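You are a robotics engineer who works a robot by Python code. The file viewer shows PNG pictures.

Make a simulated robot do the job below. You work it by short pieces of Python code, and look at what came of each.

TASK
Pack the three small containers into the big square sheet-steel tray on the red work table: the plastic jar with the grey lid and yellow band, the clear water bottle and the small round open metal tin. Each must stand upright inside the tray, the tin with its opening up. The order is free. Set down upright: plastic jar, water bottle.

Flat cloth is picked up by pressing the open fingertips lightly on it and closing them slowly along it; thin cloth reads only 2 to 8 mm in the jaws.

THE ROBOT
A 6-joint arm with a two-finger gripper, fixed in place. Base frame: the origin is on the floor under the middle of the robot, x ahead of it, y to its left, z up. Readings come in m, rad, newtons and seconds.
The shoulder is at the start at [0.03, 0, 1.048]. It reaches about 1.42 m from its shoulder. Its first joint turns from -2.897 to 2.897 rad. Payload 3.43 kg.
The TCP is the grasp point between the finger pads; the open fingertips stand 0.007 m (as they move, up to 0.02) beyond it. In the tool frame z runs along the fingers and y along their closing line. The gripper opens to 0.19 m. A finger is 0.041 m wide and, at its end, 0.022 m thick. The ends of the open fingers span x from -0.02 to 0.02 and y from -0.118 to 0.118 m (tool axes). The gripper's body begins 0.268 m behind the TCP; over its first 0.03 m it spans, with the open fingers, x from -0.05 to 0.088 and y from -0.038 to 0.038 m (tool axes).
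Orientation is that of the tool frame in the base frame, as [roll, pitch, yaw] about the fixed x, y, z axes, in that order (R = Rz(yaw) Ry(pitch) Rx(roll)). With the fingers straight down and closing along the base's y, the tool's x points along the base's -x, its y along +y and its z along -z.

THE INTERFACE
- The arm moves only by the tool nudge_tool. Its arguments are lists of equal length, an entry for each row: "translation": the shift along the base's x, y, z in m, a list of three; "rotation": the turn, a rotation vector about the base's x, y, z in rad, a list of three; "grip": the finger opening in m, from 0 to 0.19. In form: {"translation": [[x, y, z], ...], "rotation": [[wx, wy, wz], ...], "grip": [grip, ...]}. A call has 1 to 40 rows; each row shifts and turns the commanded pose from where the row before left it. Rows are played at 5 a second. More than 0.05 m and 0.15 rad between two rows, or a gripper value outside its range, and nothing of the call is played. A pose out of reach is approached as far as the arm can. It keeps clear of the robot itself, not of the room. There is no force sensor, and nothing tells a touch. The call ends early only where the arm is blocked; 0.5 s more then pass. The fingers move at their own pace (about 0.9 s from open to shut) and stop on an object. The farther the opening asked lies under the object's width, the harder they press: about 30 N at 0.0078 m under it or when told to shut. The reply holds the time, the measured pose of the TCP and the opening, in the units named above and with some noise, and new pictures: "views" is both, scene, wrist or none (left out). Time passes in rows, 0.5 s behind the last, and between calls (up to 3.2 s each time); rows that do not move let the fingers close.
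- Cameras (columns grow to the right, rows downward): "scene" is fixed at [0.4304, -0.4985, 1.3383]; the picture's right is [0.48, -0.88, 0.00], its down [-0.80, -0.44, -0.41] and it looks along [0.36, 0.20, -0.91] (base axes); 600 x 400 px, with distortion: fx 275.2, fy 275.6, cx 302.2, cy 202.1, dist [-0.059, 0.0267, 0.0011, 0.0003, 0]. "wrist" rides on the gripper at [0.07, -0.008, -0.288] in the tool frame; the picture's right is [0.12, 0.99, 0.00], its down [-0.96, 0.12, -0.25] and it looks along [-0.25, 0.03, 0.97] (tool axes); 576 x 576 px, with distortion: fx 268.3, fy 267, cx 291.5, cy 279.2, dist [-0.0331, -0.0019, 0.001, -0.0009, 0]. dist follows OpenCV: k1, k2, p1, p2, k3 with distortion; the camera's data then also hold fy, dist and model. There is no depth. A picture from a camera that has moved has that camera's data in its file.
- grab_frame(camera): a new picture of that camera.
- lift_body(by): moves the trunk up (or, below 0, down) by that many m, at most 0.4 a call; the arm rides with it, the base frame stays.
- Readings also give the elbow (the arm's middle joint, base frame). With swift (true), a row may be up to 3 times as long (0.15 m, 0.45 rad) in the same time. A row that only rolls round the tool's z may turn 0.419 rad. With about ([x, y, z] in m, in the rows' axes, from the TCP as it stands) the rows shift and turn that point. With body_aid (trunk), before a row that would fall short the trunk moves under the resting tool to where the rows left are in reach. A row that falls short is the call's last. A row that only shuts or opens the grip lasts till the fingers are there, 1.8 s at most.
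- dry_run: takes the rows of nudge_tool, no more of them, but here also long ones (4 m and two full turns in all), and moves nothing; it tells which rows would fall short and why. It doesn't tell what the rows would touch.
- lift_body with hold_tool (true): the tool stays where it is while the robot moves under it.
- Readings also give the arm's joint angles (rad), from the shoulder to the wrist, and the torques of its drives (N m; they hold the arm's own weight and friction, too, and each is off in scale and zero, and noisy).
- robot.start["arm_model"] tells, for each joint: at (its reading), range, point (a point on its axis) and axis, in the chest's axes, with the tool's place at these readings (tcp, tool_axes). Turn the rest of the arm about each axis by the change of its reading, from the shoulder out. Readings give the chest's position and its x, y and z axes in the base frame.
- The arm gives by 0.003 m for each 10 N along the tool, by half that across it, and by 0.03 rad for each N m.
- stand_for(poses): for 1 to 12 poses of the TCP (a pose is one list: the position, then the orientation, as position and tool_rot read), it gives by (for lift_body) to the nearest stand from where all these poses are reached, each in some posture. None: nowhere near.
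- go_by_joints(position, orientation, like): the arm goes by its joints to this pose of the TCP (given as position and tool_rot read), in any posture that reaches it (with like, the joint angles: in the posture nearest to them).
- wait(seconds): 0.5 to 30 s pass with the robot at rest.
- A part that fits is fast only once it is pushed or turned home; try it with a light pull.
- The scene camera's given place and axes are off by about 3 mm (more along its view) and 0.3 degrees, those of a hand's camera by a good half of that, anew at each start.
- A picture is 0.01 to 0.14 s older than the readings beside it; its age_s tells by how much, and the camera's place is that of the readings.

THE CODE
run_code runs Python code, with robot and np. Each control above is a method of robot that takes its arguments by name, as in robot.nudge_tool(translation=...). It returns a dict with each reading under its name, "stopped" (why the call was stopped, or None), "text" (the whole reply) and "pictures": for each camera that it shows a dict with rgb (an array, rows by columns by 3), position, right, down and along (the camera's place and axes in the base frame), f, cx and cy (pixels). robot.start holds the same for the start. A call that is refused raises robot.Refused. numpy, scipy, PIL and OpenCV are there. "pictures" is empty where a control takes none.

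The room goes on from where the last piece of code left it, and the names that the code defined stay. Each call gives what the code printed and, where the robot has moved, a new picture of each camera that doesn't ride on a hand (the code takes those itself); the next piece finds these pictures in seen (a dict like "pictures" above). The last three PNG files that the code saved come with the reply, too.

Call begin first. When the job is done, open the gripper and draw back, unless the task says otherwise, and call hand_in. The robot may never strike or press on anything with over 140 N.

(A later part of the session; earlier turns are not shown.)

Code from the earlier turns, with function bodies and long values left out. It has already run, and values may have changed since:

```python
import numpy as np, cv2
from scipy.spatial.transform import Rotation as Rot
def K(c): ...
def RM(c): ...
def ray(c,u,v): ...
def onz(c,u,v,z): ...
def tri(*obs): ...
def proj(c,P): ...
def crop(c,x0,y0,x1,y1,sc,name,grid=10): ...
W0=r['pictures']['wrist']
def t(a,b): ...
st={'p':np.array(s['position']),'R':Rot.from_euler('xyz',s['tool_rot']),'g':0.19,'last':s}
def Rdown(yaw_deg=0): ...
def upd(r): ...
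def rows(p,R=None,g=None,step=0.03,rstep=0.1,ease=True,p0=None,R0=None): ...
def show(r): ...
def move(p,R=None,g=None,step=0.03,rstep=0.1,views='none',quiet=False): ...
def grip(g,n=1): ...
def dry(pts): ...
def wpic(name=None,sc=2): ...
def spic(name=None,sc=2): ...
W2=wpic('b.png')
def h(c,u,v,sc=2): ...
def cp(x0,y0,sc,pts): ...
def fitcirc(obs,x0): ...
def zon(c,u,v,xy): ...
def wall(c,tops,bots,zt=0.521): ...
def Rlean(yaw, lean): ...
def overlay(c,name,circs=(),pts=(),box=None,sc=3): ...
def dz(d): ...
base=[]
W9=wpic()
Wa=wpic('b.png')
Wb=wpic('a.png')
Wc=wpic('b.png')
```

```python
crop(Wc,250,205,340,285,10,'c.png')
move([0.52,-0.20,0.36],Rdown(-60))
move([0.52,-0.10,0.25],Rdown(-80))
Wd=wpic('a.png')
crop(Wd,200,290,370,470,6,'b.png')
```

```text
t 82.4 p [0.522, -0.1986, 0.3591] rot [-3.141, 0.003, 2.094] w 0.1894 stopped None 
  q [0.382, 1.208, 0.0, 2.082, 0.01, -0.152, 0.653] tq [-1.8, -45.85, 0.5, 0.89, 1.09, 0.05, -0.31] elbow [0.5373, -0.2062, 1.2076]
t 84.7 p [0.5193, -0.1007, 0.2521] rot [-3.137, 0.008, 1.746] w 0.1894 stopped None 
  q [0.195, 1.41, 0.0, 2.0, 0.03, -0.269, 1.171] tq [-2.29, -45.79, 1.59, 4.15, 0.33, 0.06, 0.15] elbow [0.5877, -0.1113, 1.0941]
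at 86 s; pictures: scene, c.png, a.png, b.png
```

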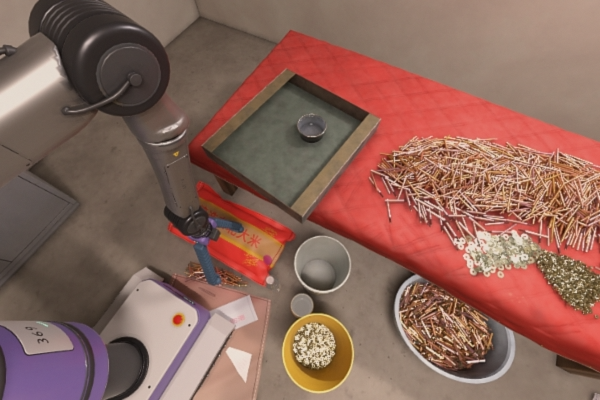

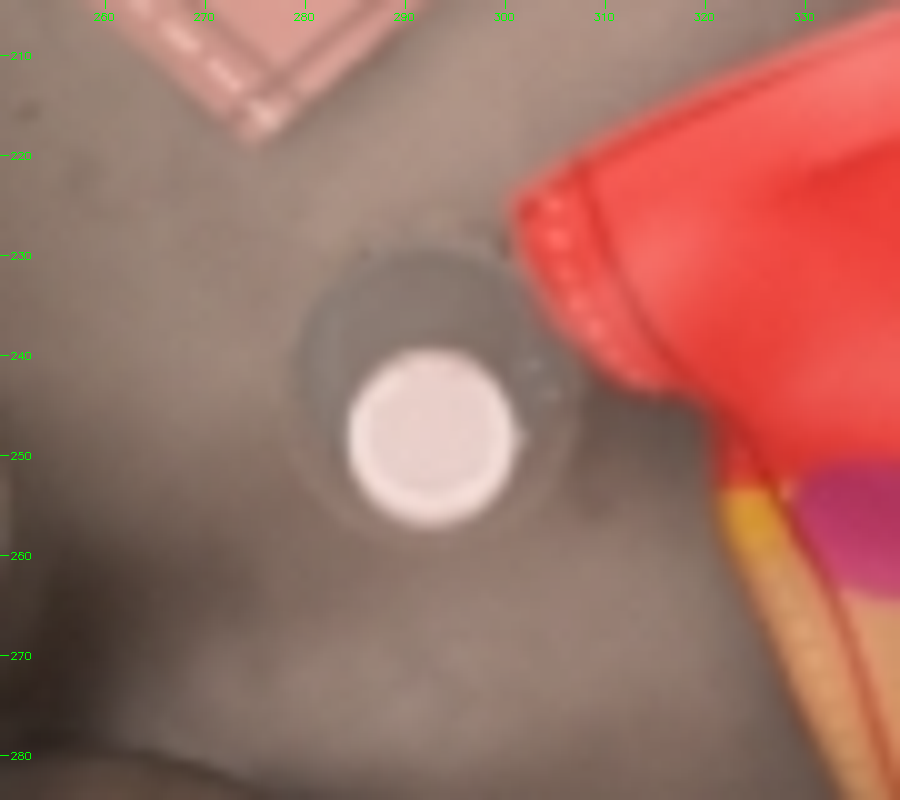

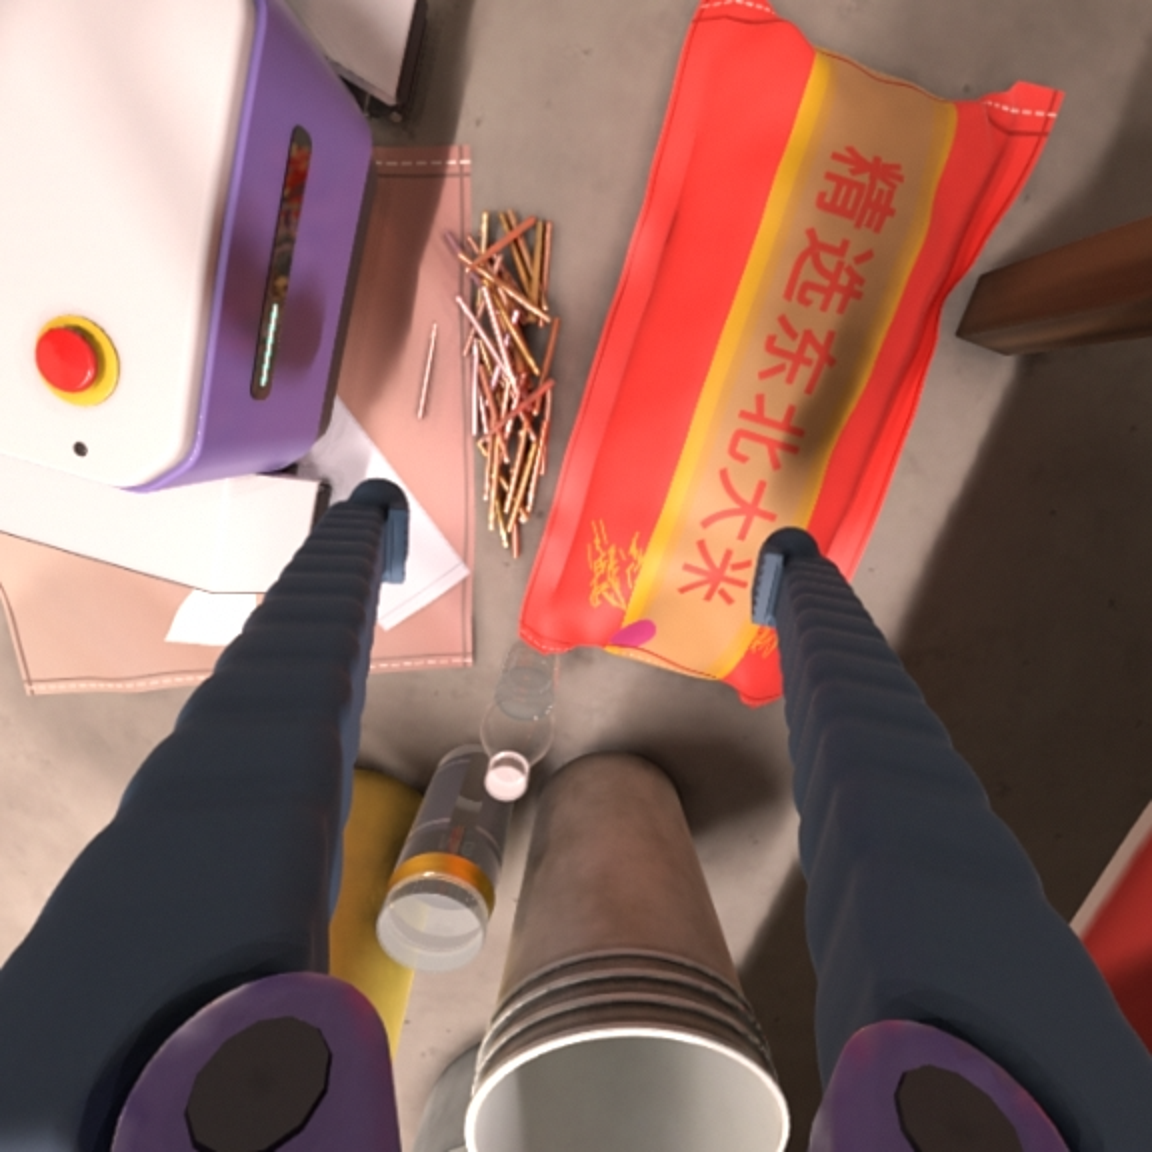

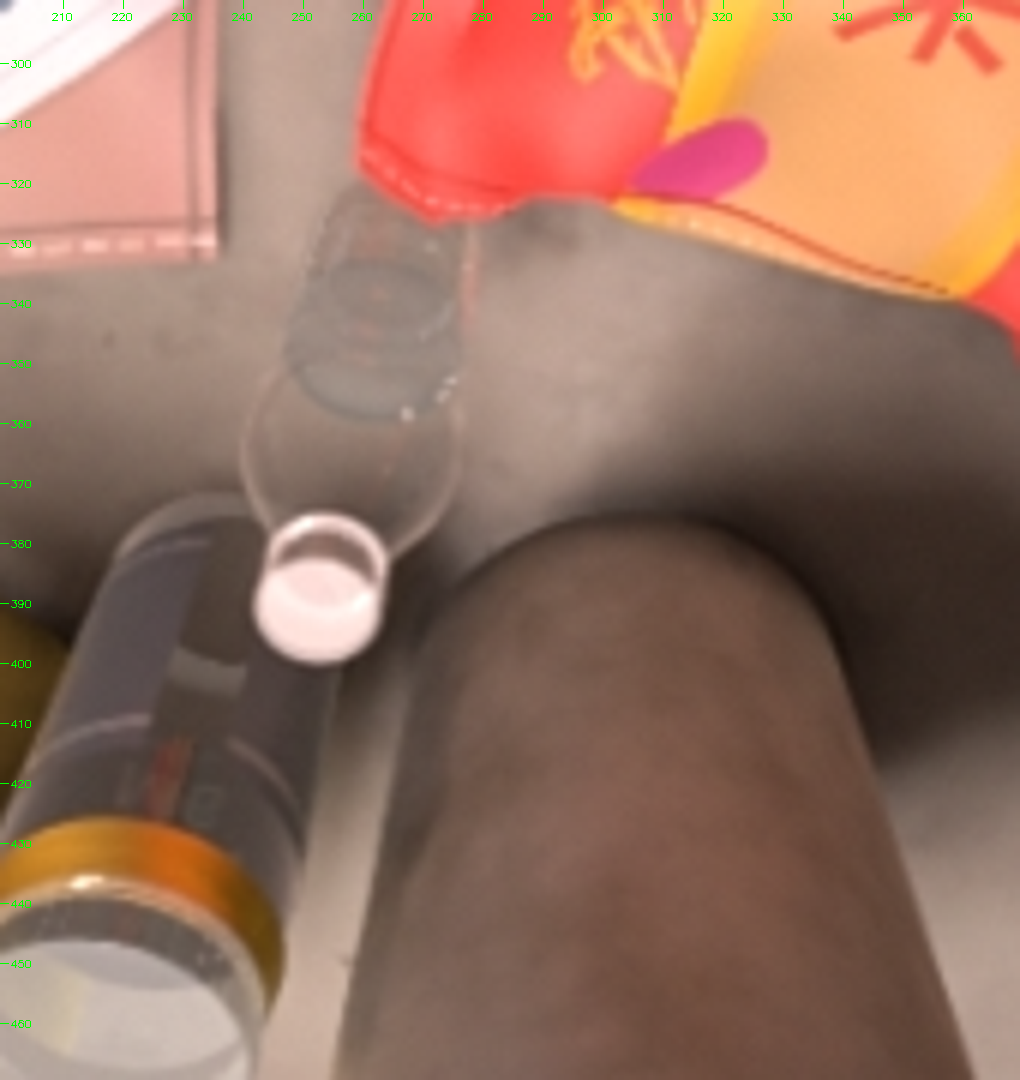

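```python
capc=cp(250,205,10,[(431,437)])[0]; capd=cp(200,290,6,[(318,610)])[0]
cap,_=tri((Wc,*capc),(Wd,*capd),h(Wa,494,414)); print(cap,_)
print('cap circ',fitcirc([(Wc,cp(250,205,10,[(431,349),(349,437),(431,526),(514,437)])),(Wd,cp(200,290,6,[(255,608),(318,663),(381,612),(318,557)]))],[.51,-.3,.2,.015]))
def prof(c,pts,xy):
    for u,v in pts:
        o,d=ray(c,u,v); t=(np.array(xy)-o[:2])@d[:2]/(d[:2]@d[:2]); p=o+t*d; print('  z %.3f r %.4f'%(p[2],np.linalg.norm(p[:2]-xy)))
print('bottle sil');prof(Wd,cp(200,290,6,[(268,555),(388,572),(243,450),(462,455),(283,350),(462,370),(320,240),(478,260),(345,195)]),cap[:2])
wb=fitcirc([(Wc,[h(Wc,*p)[1:] for p in [(480,634),(608,750),(490,860),(355,765),(400,655),(575,675),(560,838)]]),(Wd,[h(Wd,*p)[1:] for p in [(630,1032),(470,1120),(785,1120),(520,1060),(740,1060)]]),(W2,[h(W2,*p)[1:] for p in [(645,196),(555,290),(732,290),(580,222),(710,222)]])],[.65,-.46,.3,.1]);print('white',wb)
yb=fitcirc([(Wc,[h(Wc,*p)[1:] for p in [(140,352),(8,480),(190,665),(315,510),(260,400),(60,605)]]),(Wa,[h(Wa,*p)[1:] for p in [(185,238),(91,340),(210,464),(303,360)]]),(W0,[h(W0,*p)[1:] for p in [(105,24),(25,125),(130,237),(208,140)]])],[.38,-.58,.3,.12]);print('yellow',yb)
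crop(Wd,170,360,290,500,8,'a.png');crop(Wb,45,225,185,320,8,'b.png');crop(Wa,155,180,275,245,9,'c.png')
```

```text
[ 0.5149 -0.2964  0.2008] [0.0001, 0.002, 0.0019]
cap circ (array([ 0.516 , -0.2965,  0.2002,  0.0155]), np.float64(0.0008))
bottle sil
  z 0.185 r 0.0134
  z 0.182 r 0.0174
  z 0.145 r 0.0279
  z 0.128 r 0.0331
  z 0.088 r 0.0260
  z 0.080 r 0.0304
  z 0.009 r 0.0258
  z 0.001 r 0.0317
  z -0.034 r 0.0221
white (array([ 0.6541, -0.456 ,  0.3114,  0.104 ]), np.float64(0.0015))
yellow (array([ 0.3845, -0.58  ,  0.3069,  0.1177]), np.float64(0.0012))
at 86 s; pictures: a.png, b.png, c.png
```

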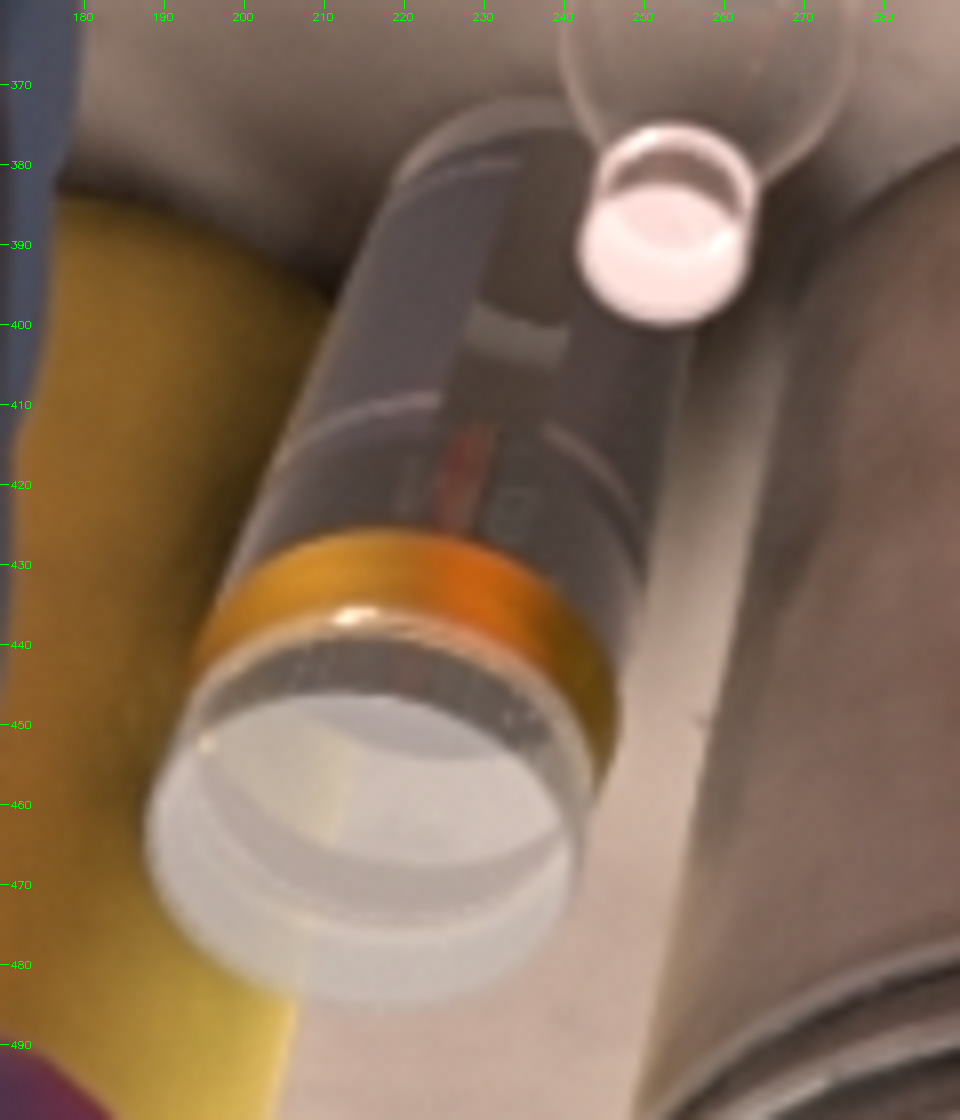

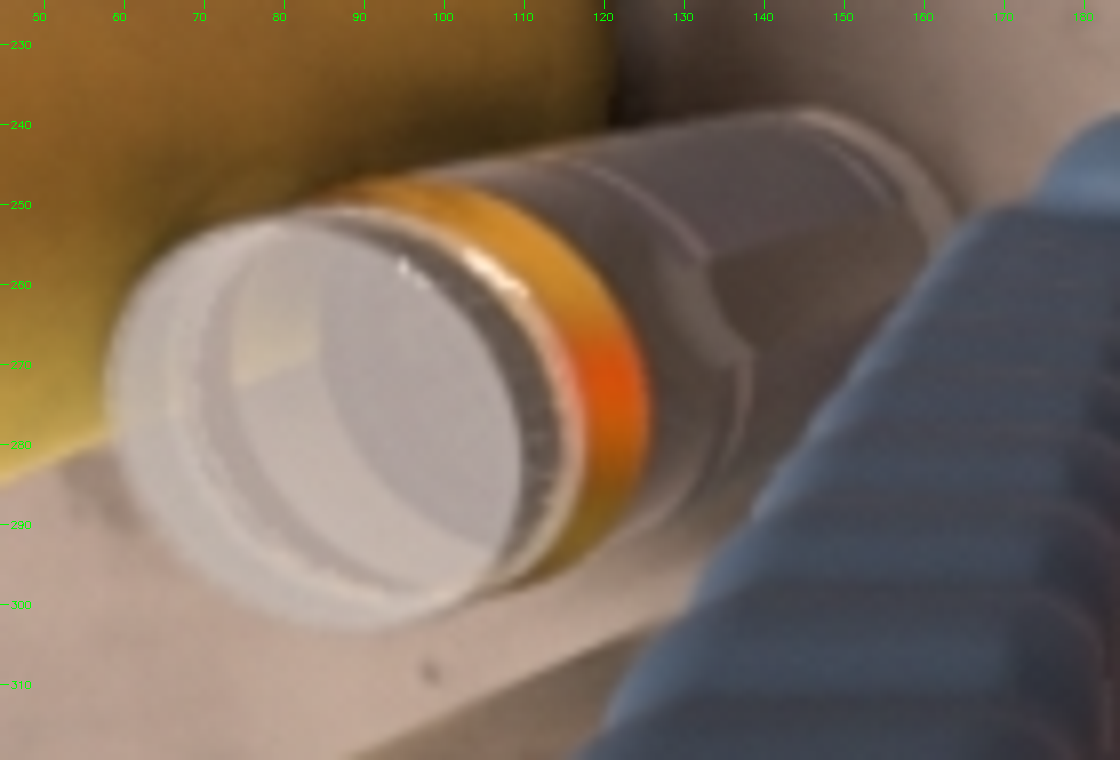

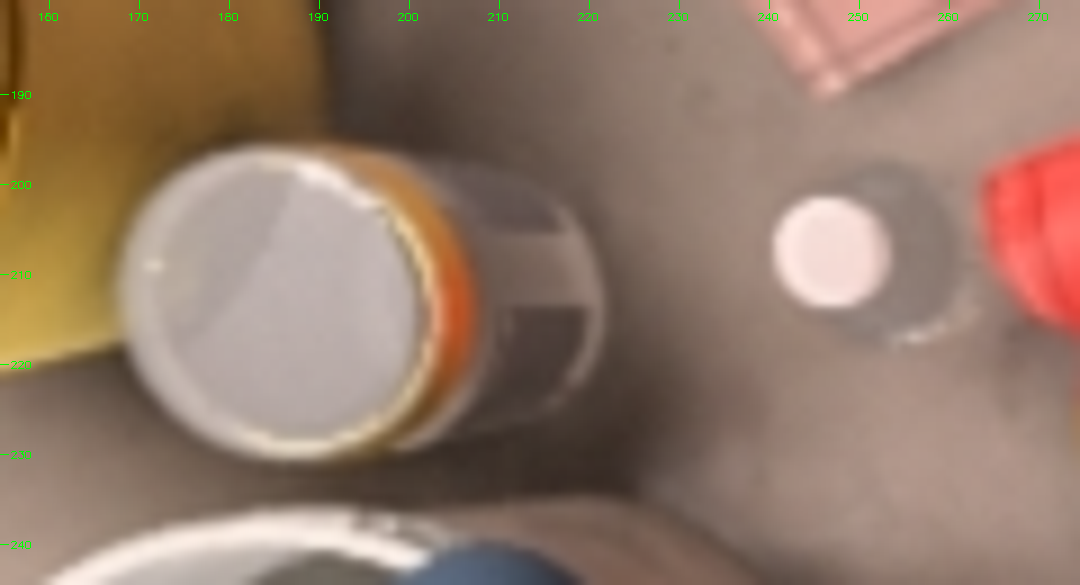

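```python
j1=(Wd,cp(170,360,8,[(340,693),(210,720),(146,835),(220,955),(390,1010),(530,955),(578,860),(500,740)]))
j2=(Wb,cp(45,225,8,[(285,222),(160,268),(106,385),(190,565),(350,632),(490,565),(521,460),(440,300)]))
j3=(Wa,cp(155,180,9,[(119,290),(170,180),(175,410),(416,320)]))
jar,e=fitcirc([j1,j2,j3],[.5,-.455,.2,.045]);print(jar,e)
print('sil d');prof(Wd,cp(170,360,8,[(150,810),(578,880),(195,665),(620,730),(270,470),(650,570),(392,190),(695,330)]),jar[:2])
print('sil b');prof(Wb,cp(45,225,8,[(240,225),(450,610),(380,178),(560,575),(550,148),(665,520),(800,107)]),jar[:2])
# clearance of fingers (0.041 wide, outer face at w/2+0.03) to bucket rims
def clear(c,yaw,w):
    R=Rdown(yaw).as_matrix();out=[]
    for b,_ in (wb,yb):
        m=9
        for sg in(-1,1):
            for a in np.linspace(-.022,.022,5):
                for t_ in (w/2,w/2+.03):
                    p=np.array(c[:2])+R[:2,0]*a+R[:2,1]*sg*t_; m=min(m,np.linalg.norm(p-b[:2])-b[3]-0.003)
        out.append(round(m,3))
    return out
for yw in range(-30,61,10): print(yw,clear(jar,yw,0.115),clear(cap,yw,0.10))
```

```text
[ 0.494  -0.4617  0.1959  0.0435] 0.0013
sil d
  z 0.200 r 0.0435
  z 0.193 r 0.0451
  z 0.166 r 0.0464
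  z 0.156 r 0.0480
  z 0.110 r 0.0480
  z 0.110 r 0.0480
  z 0.000 r 0.0472
  z 0.024 r 0.0479
sil b
  z 0.197 r 0.0433
  z 0.192 r 0.0448
  z 0.156 r 0.0476
  z 0.158 r 0.0482
  z 0.097 r 0.0475
  z 0.116 r 0.0472
  z -0.020 r 0.0467
-30 [np.float64(0.007), np.float64(-0.05)] [np.float64(0.072), np.float64(0.11)]
-20 [np.float64(0.02), np.float64(-0.047)] [np.float64(0.058), np.float64(0.11)]
-10 [np.float64(0.03), np.float64(-0.04)] [np.float64(0.045), np.float64(0.108)]
0 [np.float64(0.04), np.float64(-0.028)] [np.float64(0.035), np.float64(0.11)]
10 [np.float64(0.034), np.float64(-0.014)] [np.float64(0.027), np.float64(0.115)]
20 [np.float64(0.024), np.float64(0.001)] [np.float64(0.022), np.float64(0.123)]
30 [np.float64(0.013), np.float64(0.012)] [np.float64(0.022), np.float64(0.133)]
40 [np.float64(-0.002), np.float64(0.022)] [np.float64(0.025), np.float64(0.145)]
50 [np.float64(-0.016), np.float64(0.027)] [np.float64(0.023), np.float64(0.158)]
60 [np.float64(-0.028), np.float64(0.016)] [np.float64(0.022), np.float64(0.169)]
at 86 s; pictures: none, as the robot has not moved
```

```python
print('bag corner',tri(h(Wc,605,450),h(Wd,520,632),h(Wb,450,482)))
print('blob',tri(h(Wc,678,515),h(Wd,632,633),h(Wb,514,566),h(Wa,574,458)))
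print('mi',tri(h(Wc,772,517),h(Wd,715,578),h(Wb,605,592),h(Wa,638,473)))
print('wheat',tri(h(Wc,715,463),h(Wd,612,570),h(Wb,553,518),h(Wa,607,422)))
print('mat corner',tri(h(Wc,552,436),h(Wd,471,665),h(Wb,399,456),h(Wa,494,380)))
bot=np.array([0.5155,-0.2965])
Rb=Rdown(-60)
dry([([*bot,0.28],Rb),([*bot,0.12],Rb),([*bot,0.4],Rb),([0.55,-0.15,0.70],Rdown(-20)),([0.92,-0.04,0.70],Rdown(-8)),([0.92,-0.04,0.57],Rdown(-8))])
move([0.515,-0.20,0.29],Rb,g=0.10)
move([*bot,0.27],Rb,step=0.02)
We=wpic(); overlay(We,'a.png',[(*bot,0.2,0.0155),(*bot,0.135,0.0305),(*bot,0.0,0.029)],[st['p']],(170,170,410,370),5)
```

```text
bag corner (array([ 0.4959, -0.2616,  0.0128]), [0.0014, 0.0027, 0.004])
blob (array([ 0.5999, -0.2134,  0.0495]), [0.0009, 0.0012, 0.0011, 0.0019])
mi (array([ 0.6372, -0.1235,  0.1023]), [0.0035, 0.0032, 0.0017, 0.0019])
wheat (array([ 0.5569, -0.1538,  0.0704]), [0.0007, 0.0032, 0.0038, 0.0013])
mat corner (array([ 0.4538, -0.3128,  0.0106]), [0.0013, 0.0008, 0.0026, 0.002])
would fall short: row 4, 5, 6 (row 4: the arm can't take that pose from this posture; short by 0.295 m and 0.611 rad; another posture of the arm reaches the last pose; with body_aid the robot looks for a place from which the rows are in reach)
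t 91.5 p [0.5151, -0.1998, 0.2881] rot [3.131, -0.011, 2.092] w 0.0999 stopped None 
  q [0.403, 1.339, 0.0, 2.0, -0.075, -0.195, 0.719] tq [-1.21, -45.47, 1.2, 2.17, -0.12, 0.28, 0.29] elbow [0.5489, -0.2227, 1.1349]
t 93.9 p [0.5157, -0.2981, 0.2697] rot [-3.14, 0.003, 2.098] w 0.0999 stopped None 
  q [0.546, 1.367, 0.0, 1.876, 0.038, -0.103, 0.459] tq [-1.49, -47.9, 0.53, -0.52, -0.12, 0.26, 0.4] elbow [0.5152, -0.2947, 1.1213]
at 95 s; pictures: scene, a.png
```

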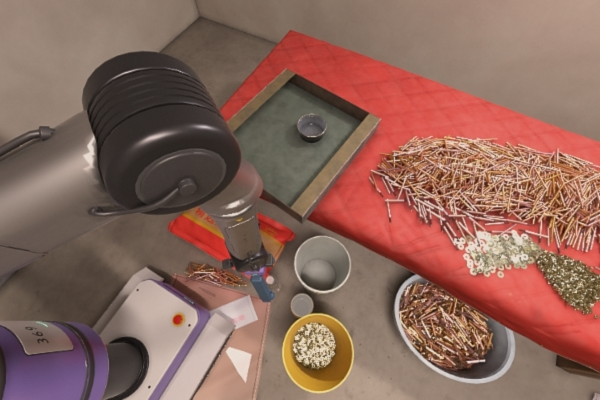

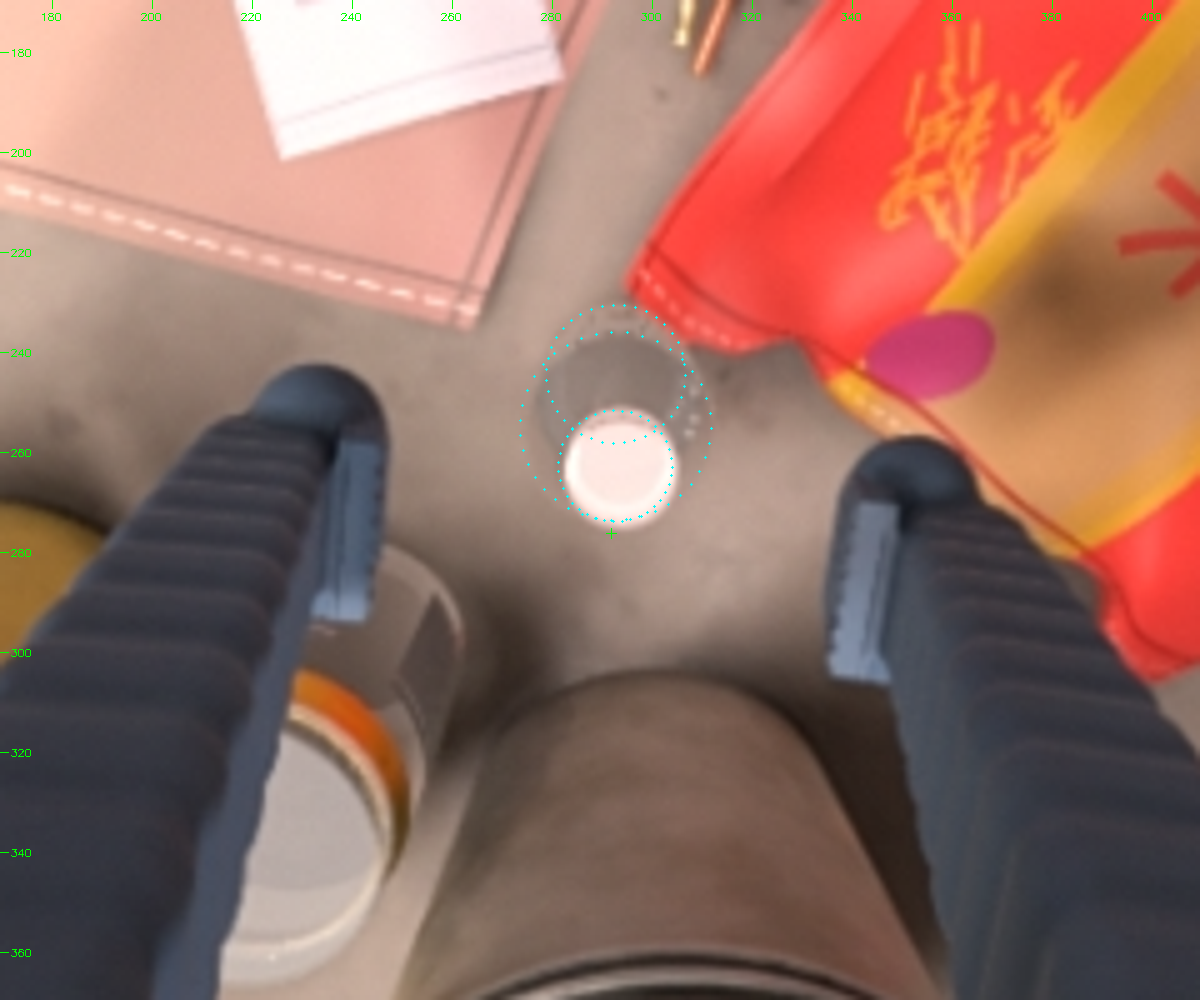

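```python
print(tri((We,*cp(170,170,5,[(622,468)])[0]),(Wd,*capd),(Wc,*capc)), onz(We,*cp(170,170,5,[(622,468)])[0],0.2))
Rb=Rlean(-31.4,-7)
P=[([*bot,0.27],Rdown(-31.4)),([*bot,0.27],Rb),([*bot,0.12],Rb),([*bot,0.4],Rb),([0.54,-0.27,0.70],Rlean(-28,-7)),([0.90,-0.04,0.70],Rlean(-8,-7)),([0.90,-0.04,0.57],Rlean(-8,-7))]
dry(P)
dry(P[:4]+[([0.56,-0.2,0.70],Rlean(-20,-7)),([0.90,-0.04,0.70],Rlean(-8,-7)),([0.90,-0.04,0.57],Rlean(-8,-7))])
```

```text
(array([ 0.5163, -0.2961,  0.2004]), [0.001, 0.0006, 0.0015]) [ 0.5172997  -0.29566523  0.2       ]
every row is in reach
every row is in reach
at 99 s; pictures: scene
```

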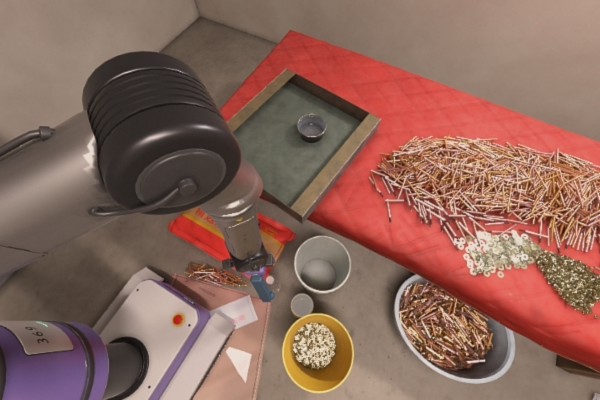

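```python
bot=np.array([0.5165,-0.296])
move([*bot,0.27],Rdown(-31.4),rstep=0.07)
move([*bot,0.27],Rb,rstep=0.03)
move([*bot,0.22],Rb,step=0.015)
Wf=wpic(); overlay(Wf,'a.png',[(*bot,0.2,0.0155),(*bot,0.135,0.0305)],[st['p']],(170,170,410,370),5)
```

```text
t 105.1 p [0.5164, -0.2956, 0.2704] rot [-3.135, -0.003, 2.59] w 0.0999 stopped None 
  q [0.541, 1.367, 0.0, 1.873, 0.072, -0.096, -0.059] tq [-2.25, -47.2, 0.12, 0.15, 0.07, 0.26, 0.16] elbow [0.5172, -0.2936, 1.1202]
t 107.2 p [0.5157, -0.2952, 0.2704] rot [3.14, -0.121, 2.591] w 0.0999 stopped None 
  q [0.548, 1.377, 0.0, 1.752, 0.017, 0.133, -0.016] tq [-1.53, -49.84, 0.9, -1.94, 0.16, 0.29, 0.21] elbow [0.5176, -0.2931, 1.1134]
t 109.4 p [0.5165, -0.2976, 0.22] rot [3.14, -0.124, 2.599] w 0.0999 stopped None 
  q [0.548, 1.466, 0.0, 1.667, 0.009, 0.131, -0.016] tq [-1.77, -49.99, 1.01, -1.08, 0.16, 0.27, 0.21] elbow [0.5175, -0.2973, 1.0628]
at 110 s; pictures: scene, a.png
```

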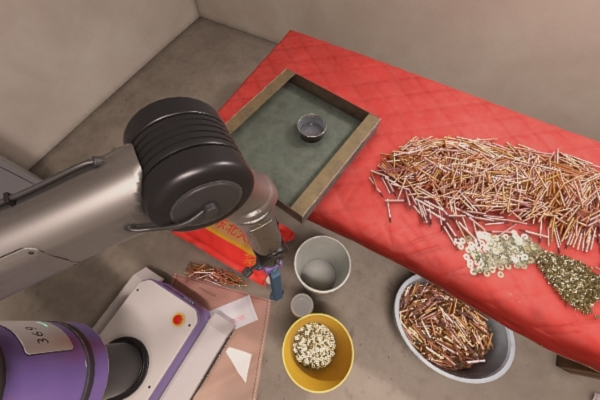

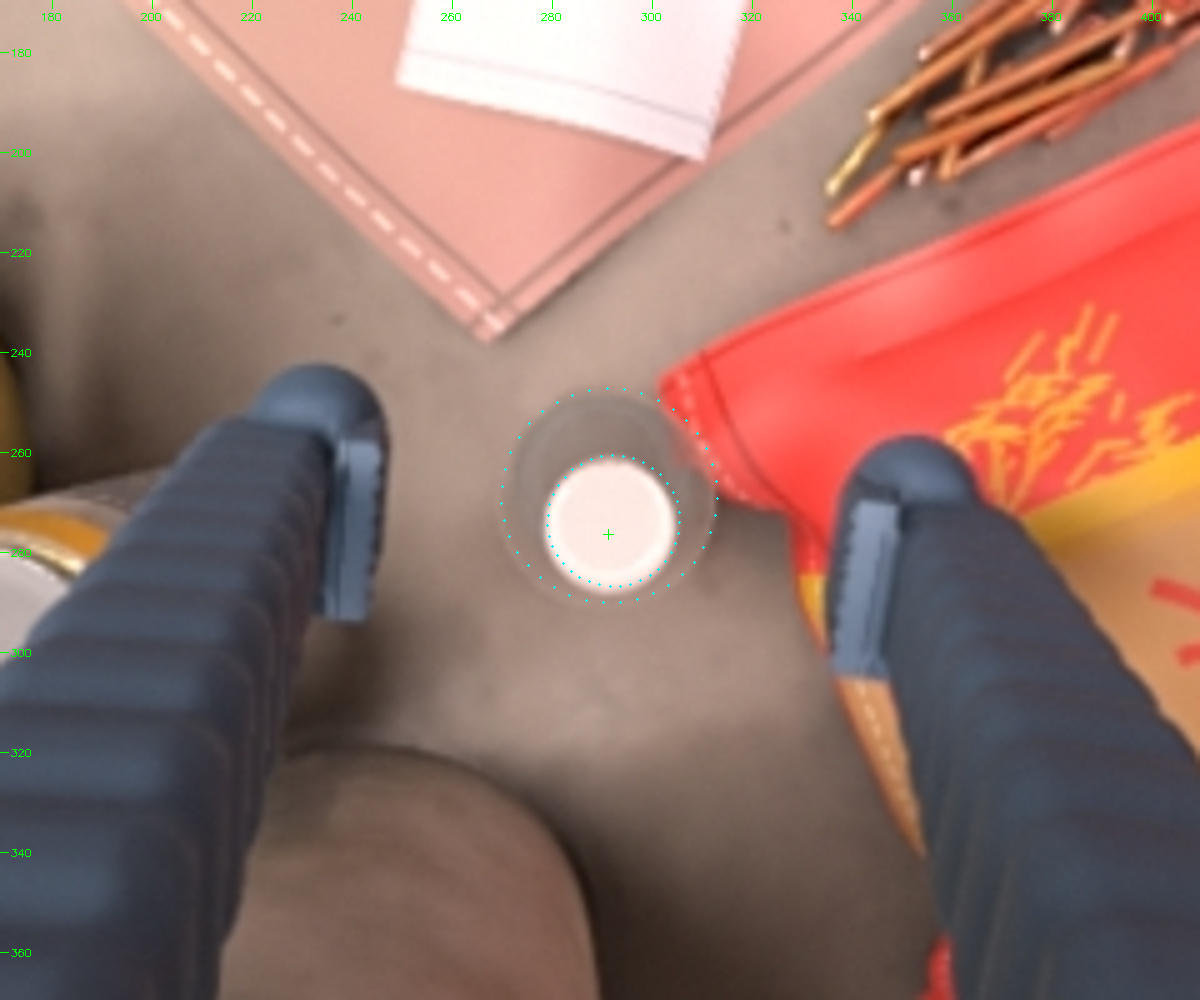

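```python
bot=np.array([0.5168,-0.2964])
move([*bot,0.16],Rb,step=0.015)
move([*bot,0.118],Rb,step=0.012)
Wg=wpic(); overlay(Wg,'a.png',[(*bot,0.2,0.0155),(*bot,0.135,0.0305)],[st['p']],(170,170,410,370),5)
grip(0.075);grip(0.066);grip(0.061);grip(0.056)
Wh=wpic(); overlay(Wh,'b.png',[(*bot,0.2,0.0155),(*bot,0.135,0.0305)],[st['p']],(170,170,410,370),5)
```

```text
t 115.8 p [0.5173, -0.294, 0.1589] rot [-3.138, -0.123, 2.59] w 0.0999 stopped None 
  q [0.543, 1.571, 0.0, 1.56, -0.014, 0.133, 0.023] tq [-1.85, -50.08, -0.09, -3.16, 0.32, 0.38, 0.23] elbow [0.5198, -0.294, 1.004]
t 117.8 p [0.5166, -0.2987, 0.1201] rot [3.137, -0.122, 2.593] w 0.0999 stopped None 
  q [0.553, 1.642, 0.0, 1.475, 0.03, 0.145, -0.033] tq [-1.79, -49.41, 0.15, -1.83, 0.26, 0.31, 0.15] elbow [0.512, -0.298, 0.9613]
t 119.9 p [0.5167, -0.2987, 0.1202] rot [3.137, -0.122, 2.593] w 0.0747 stopped None 
  q [0.552, 1.642, 0.0, 1.475, 0.026, 0.145, -0.028] tq [-1.99, -48.86, 0.07, -3.07, 0.17, 0.37, 0.14] elbow [0.512, -0.298, 0.9613]
t 120.8 p [0.5168, -0.2987, 0.1202] rot [3.137, -0.122, 2.593] w 0.0658 stopped None 
  q [0.552, 1.642, 0.0, 1.473, 0.023, 0.147, -0.024] tq [-1.7, -48.02, 0.47, -2.2, 0.13, 0.39, 0.13] elbow [0.5107, -0.2974, 0.9603]
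t 121.7 p [0.5169, -0.2986, 0.1202] rot [-3.14, -0.116, 2.592] w 0.0614 stopped None 
  q [0.548, 1.642, 0.0, 1.482, -0.003, 0.133, 0.005] tq [-1.7, -48.39, 0.89, -2.42, 0.25, 0.37, 0.14] elbow [0.5105, -0.2977, 0.963]
t 122.6 p [0.517, -0.2986, 0.1202] rot [-3.138, -0.116, 2.59] w 0.06 stopped None 
  q [0.546, 1.642, 0.0, 1.48, -0.023, 0.134, 0.026] tq [-2.04, -49.97, 0.39, -2.13, 0.15, 0.29, 0.05] elbow [0.5122, -0.2939, 0.9626]
at 123 s; pictures: scene, a.png, b.png
```

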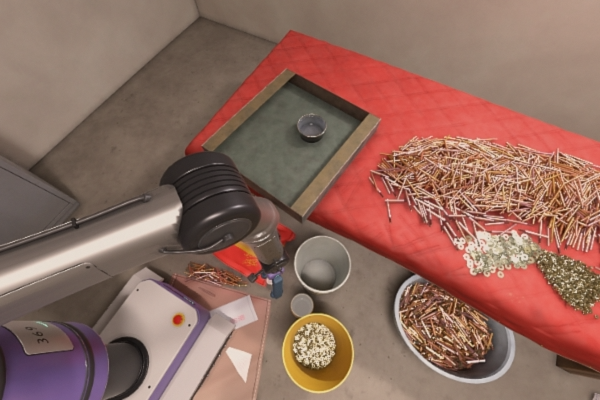

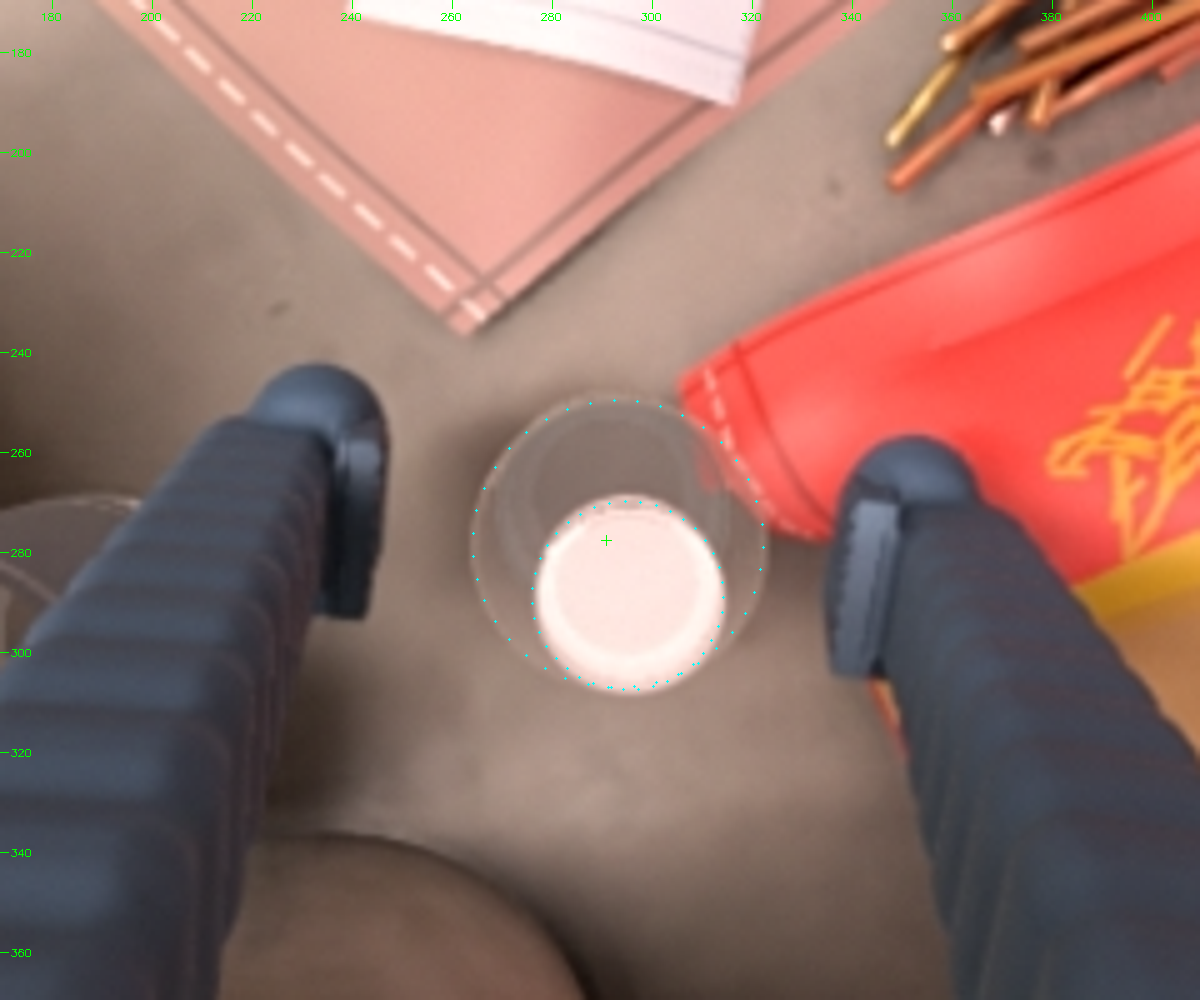

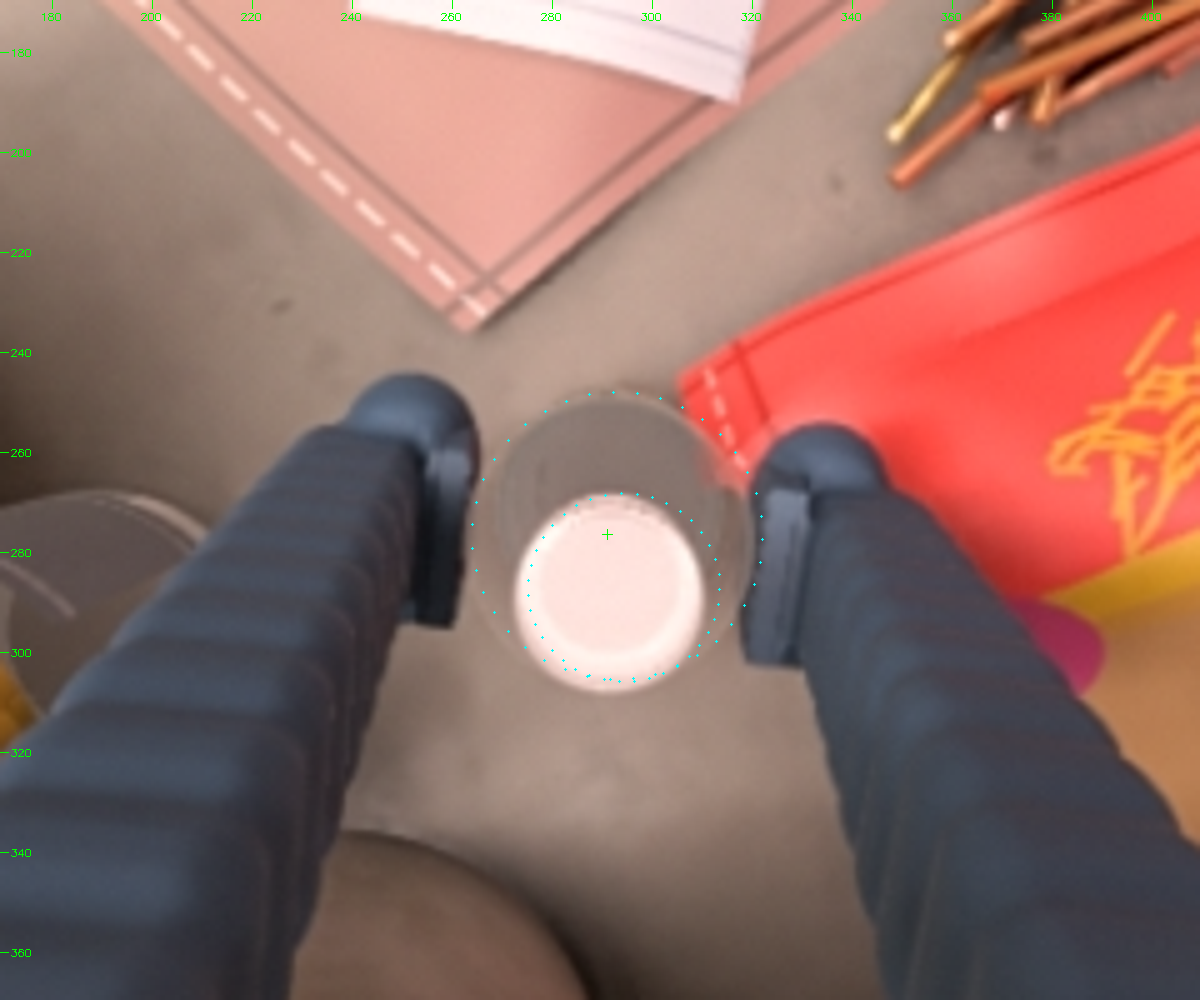

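```python
def rel(d,step=0.02,quiet=False): return move(st['p']+np.array(d,float),step=step,quiet=quiet)
grip(0.052)
pgb=st['p'].copy();Rgb=st['R']
rel([0,0,0.04],0.008)
Wi=wpic(); crop(Wi,170,170,410,370,4,'a.png',20)
rel([0,0,0.26],0.025)
Wj=wpic(); crop(Wj,170,170,410,370,4,'b.png',20)
```

```text
t 127.8 p [0.5171, -0.2981, 0.1189] rot [3.14, -0.122, 2.592] w 0.0592 stopped None 
  q [0.552, 1.642, 0.0, 1.475, 0.023, 0.147, -0.024] tq [-1.1, -47.48, 0.08, -1.65, 0.36, 0.31, 0.21] elbow [0.5096, -0.2981, 0.9604]
t 130.3 p [0.5171, -0.2971, 0.1579] rot [3.135, -0.119, 2.592] w 0.0592 stopped None 
  q [0.552, 1.573, 0.0, 1.56, 0.038, 0.127, -0.042] tq [-1.35, -50.44, 0.74, -2.41, -0.04, 0.36, 0.13] elbow [0.5133, -0.2983, 1.0007]
t 134.4 p [0.5185, -0.299, 0.4194] rot [3.135, -0.119, 2.592] w 0.0592 stopped None 
  q [0.553, 1.119, 0.0, 1.922, 0.023, 0.218, -0.024] tq [-2.35, -47.73, 1.71, -3.97, 0.27, 0.45, 0.12] elbow [0.4844, -0.2807, 1.2567]
at 135 s; pictures: scene, a.png, b.png
```

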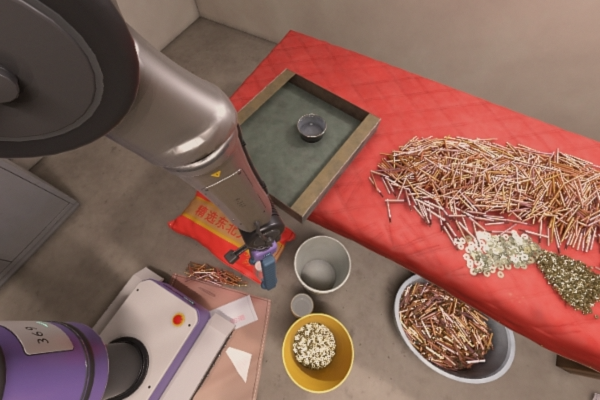

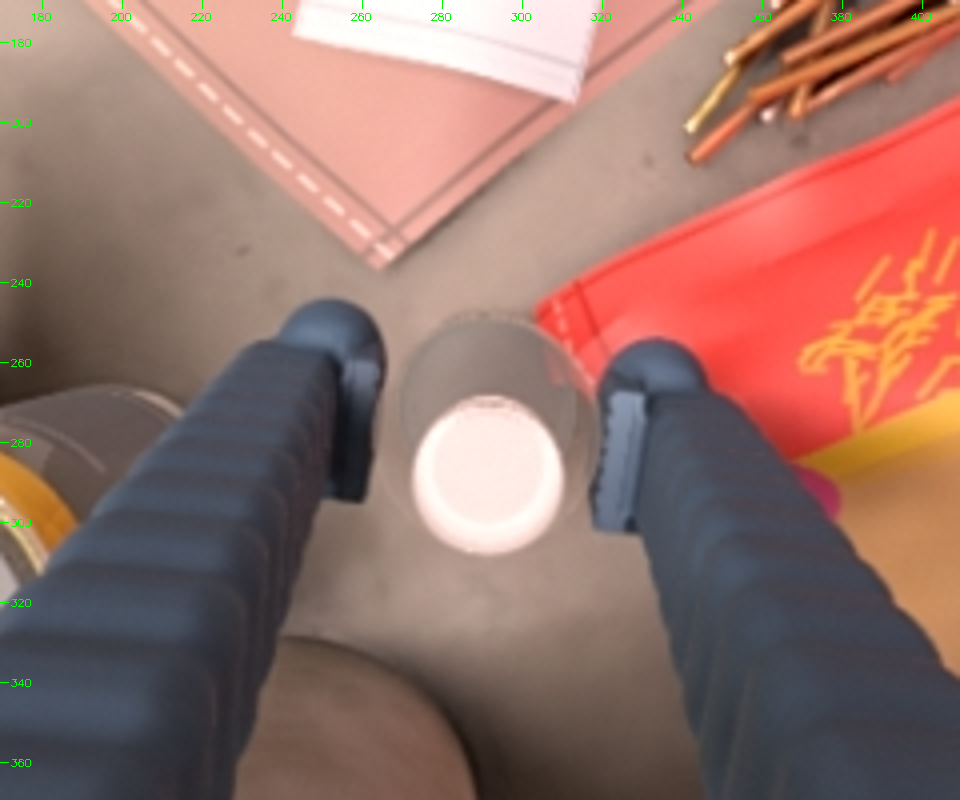

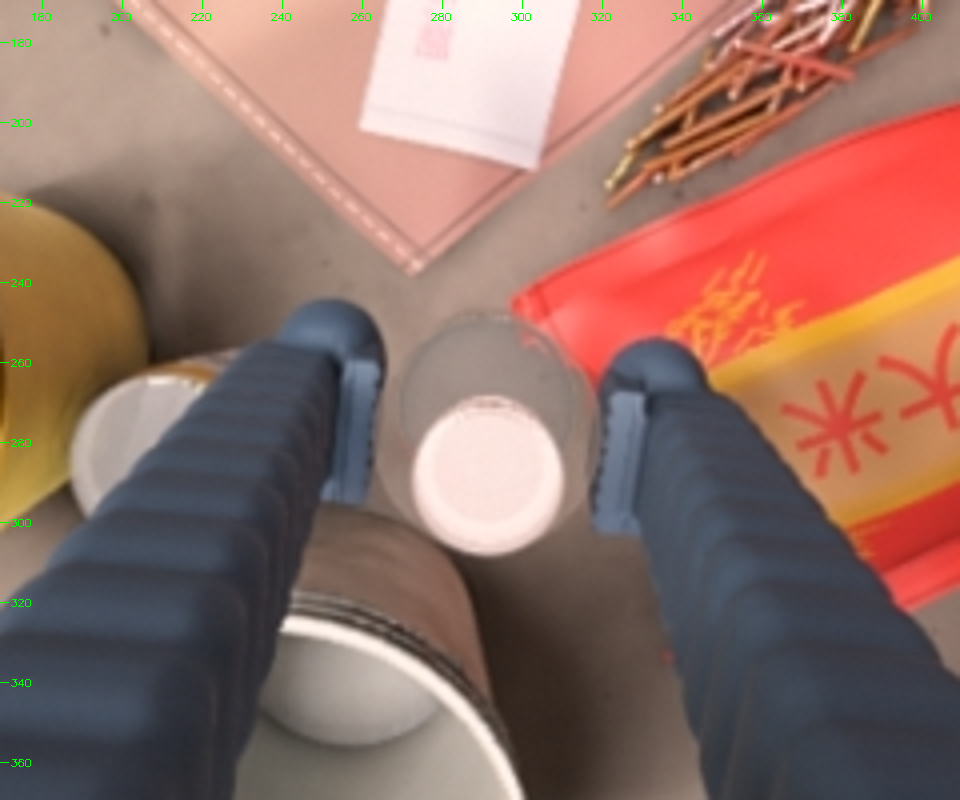

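```python
def Rz(a): return Rot.from_euler('z',a,degrees=True)
move([0.57,-0.20,0.72],Rz(11)*Rgb,step=0.025)
Rpb=Rz(25)*Rgb
move([0.90,-0.045,0.72],Rpb,step=0.025)
move([0.90,-0.045,0.595],Rpb,step=0.015)
Wk=wpic('a.png')
S=spic(); crop(S,200,60,360,200,6,'b.png',20)
```

```text
t 142.6 p [0.5689, -0.198, 0.7202] rot [-3.141, -0.121, 2.785] w 0.0592 stopped None 
  q [0.353, 0.625, 0.0, 1.995, 0.0, 0.642, 0.005] tq [-1.0, -39.61, 1.01, -9.77, 0.33, 0.53, -0.03] elbow [0.3783, -0.129, 1.4841]
t 147.2 p [0.9005, -0.0464, 0.719] rot [3.136, -0.121, 3.032] w 0.0592 stopped None 
  q [0.059, 1.052, 0.0, 0.993, 0.014, 1.215, 0.047] tq [-2.65, -57.89, 0.69, -16.06, 0.31, 0.36, 0.27] elbow [0.5471, -0.0287, 1.2901]
t 150.3 p [0.9009, -0.0449, 0.5944] rot [-3.141, -0.119, 3.03] w 0.0592 stopped None 
  q [0.054, 1.18, 0.0, 1.014, 0.005, 1.065, 0.052] tq [-1.85, -57.54, 0.47, -15.5, 0.3, 0.49, 0.17] elbow [0.5702, -0.0283, 1.2253]
at 152 s; pictures: scene, a.png, b.png
```

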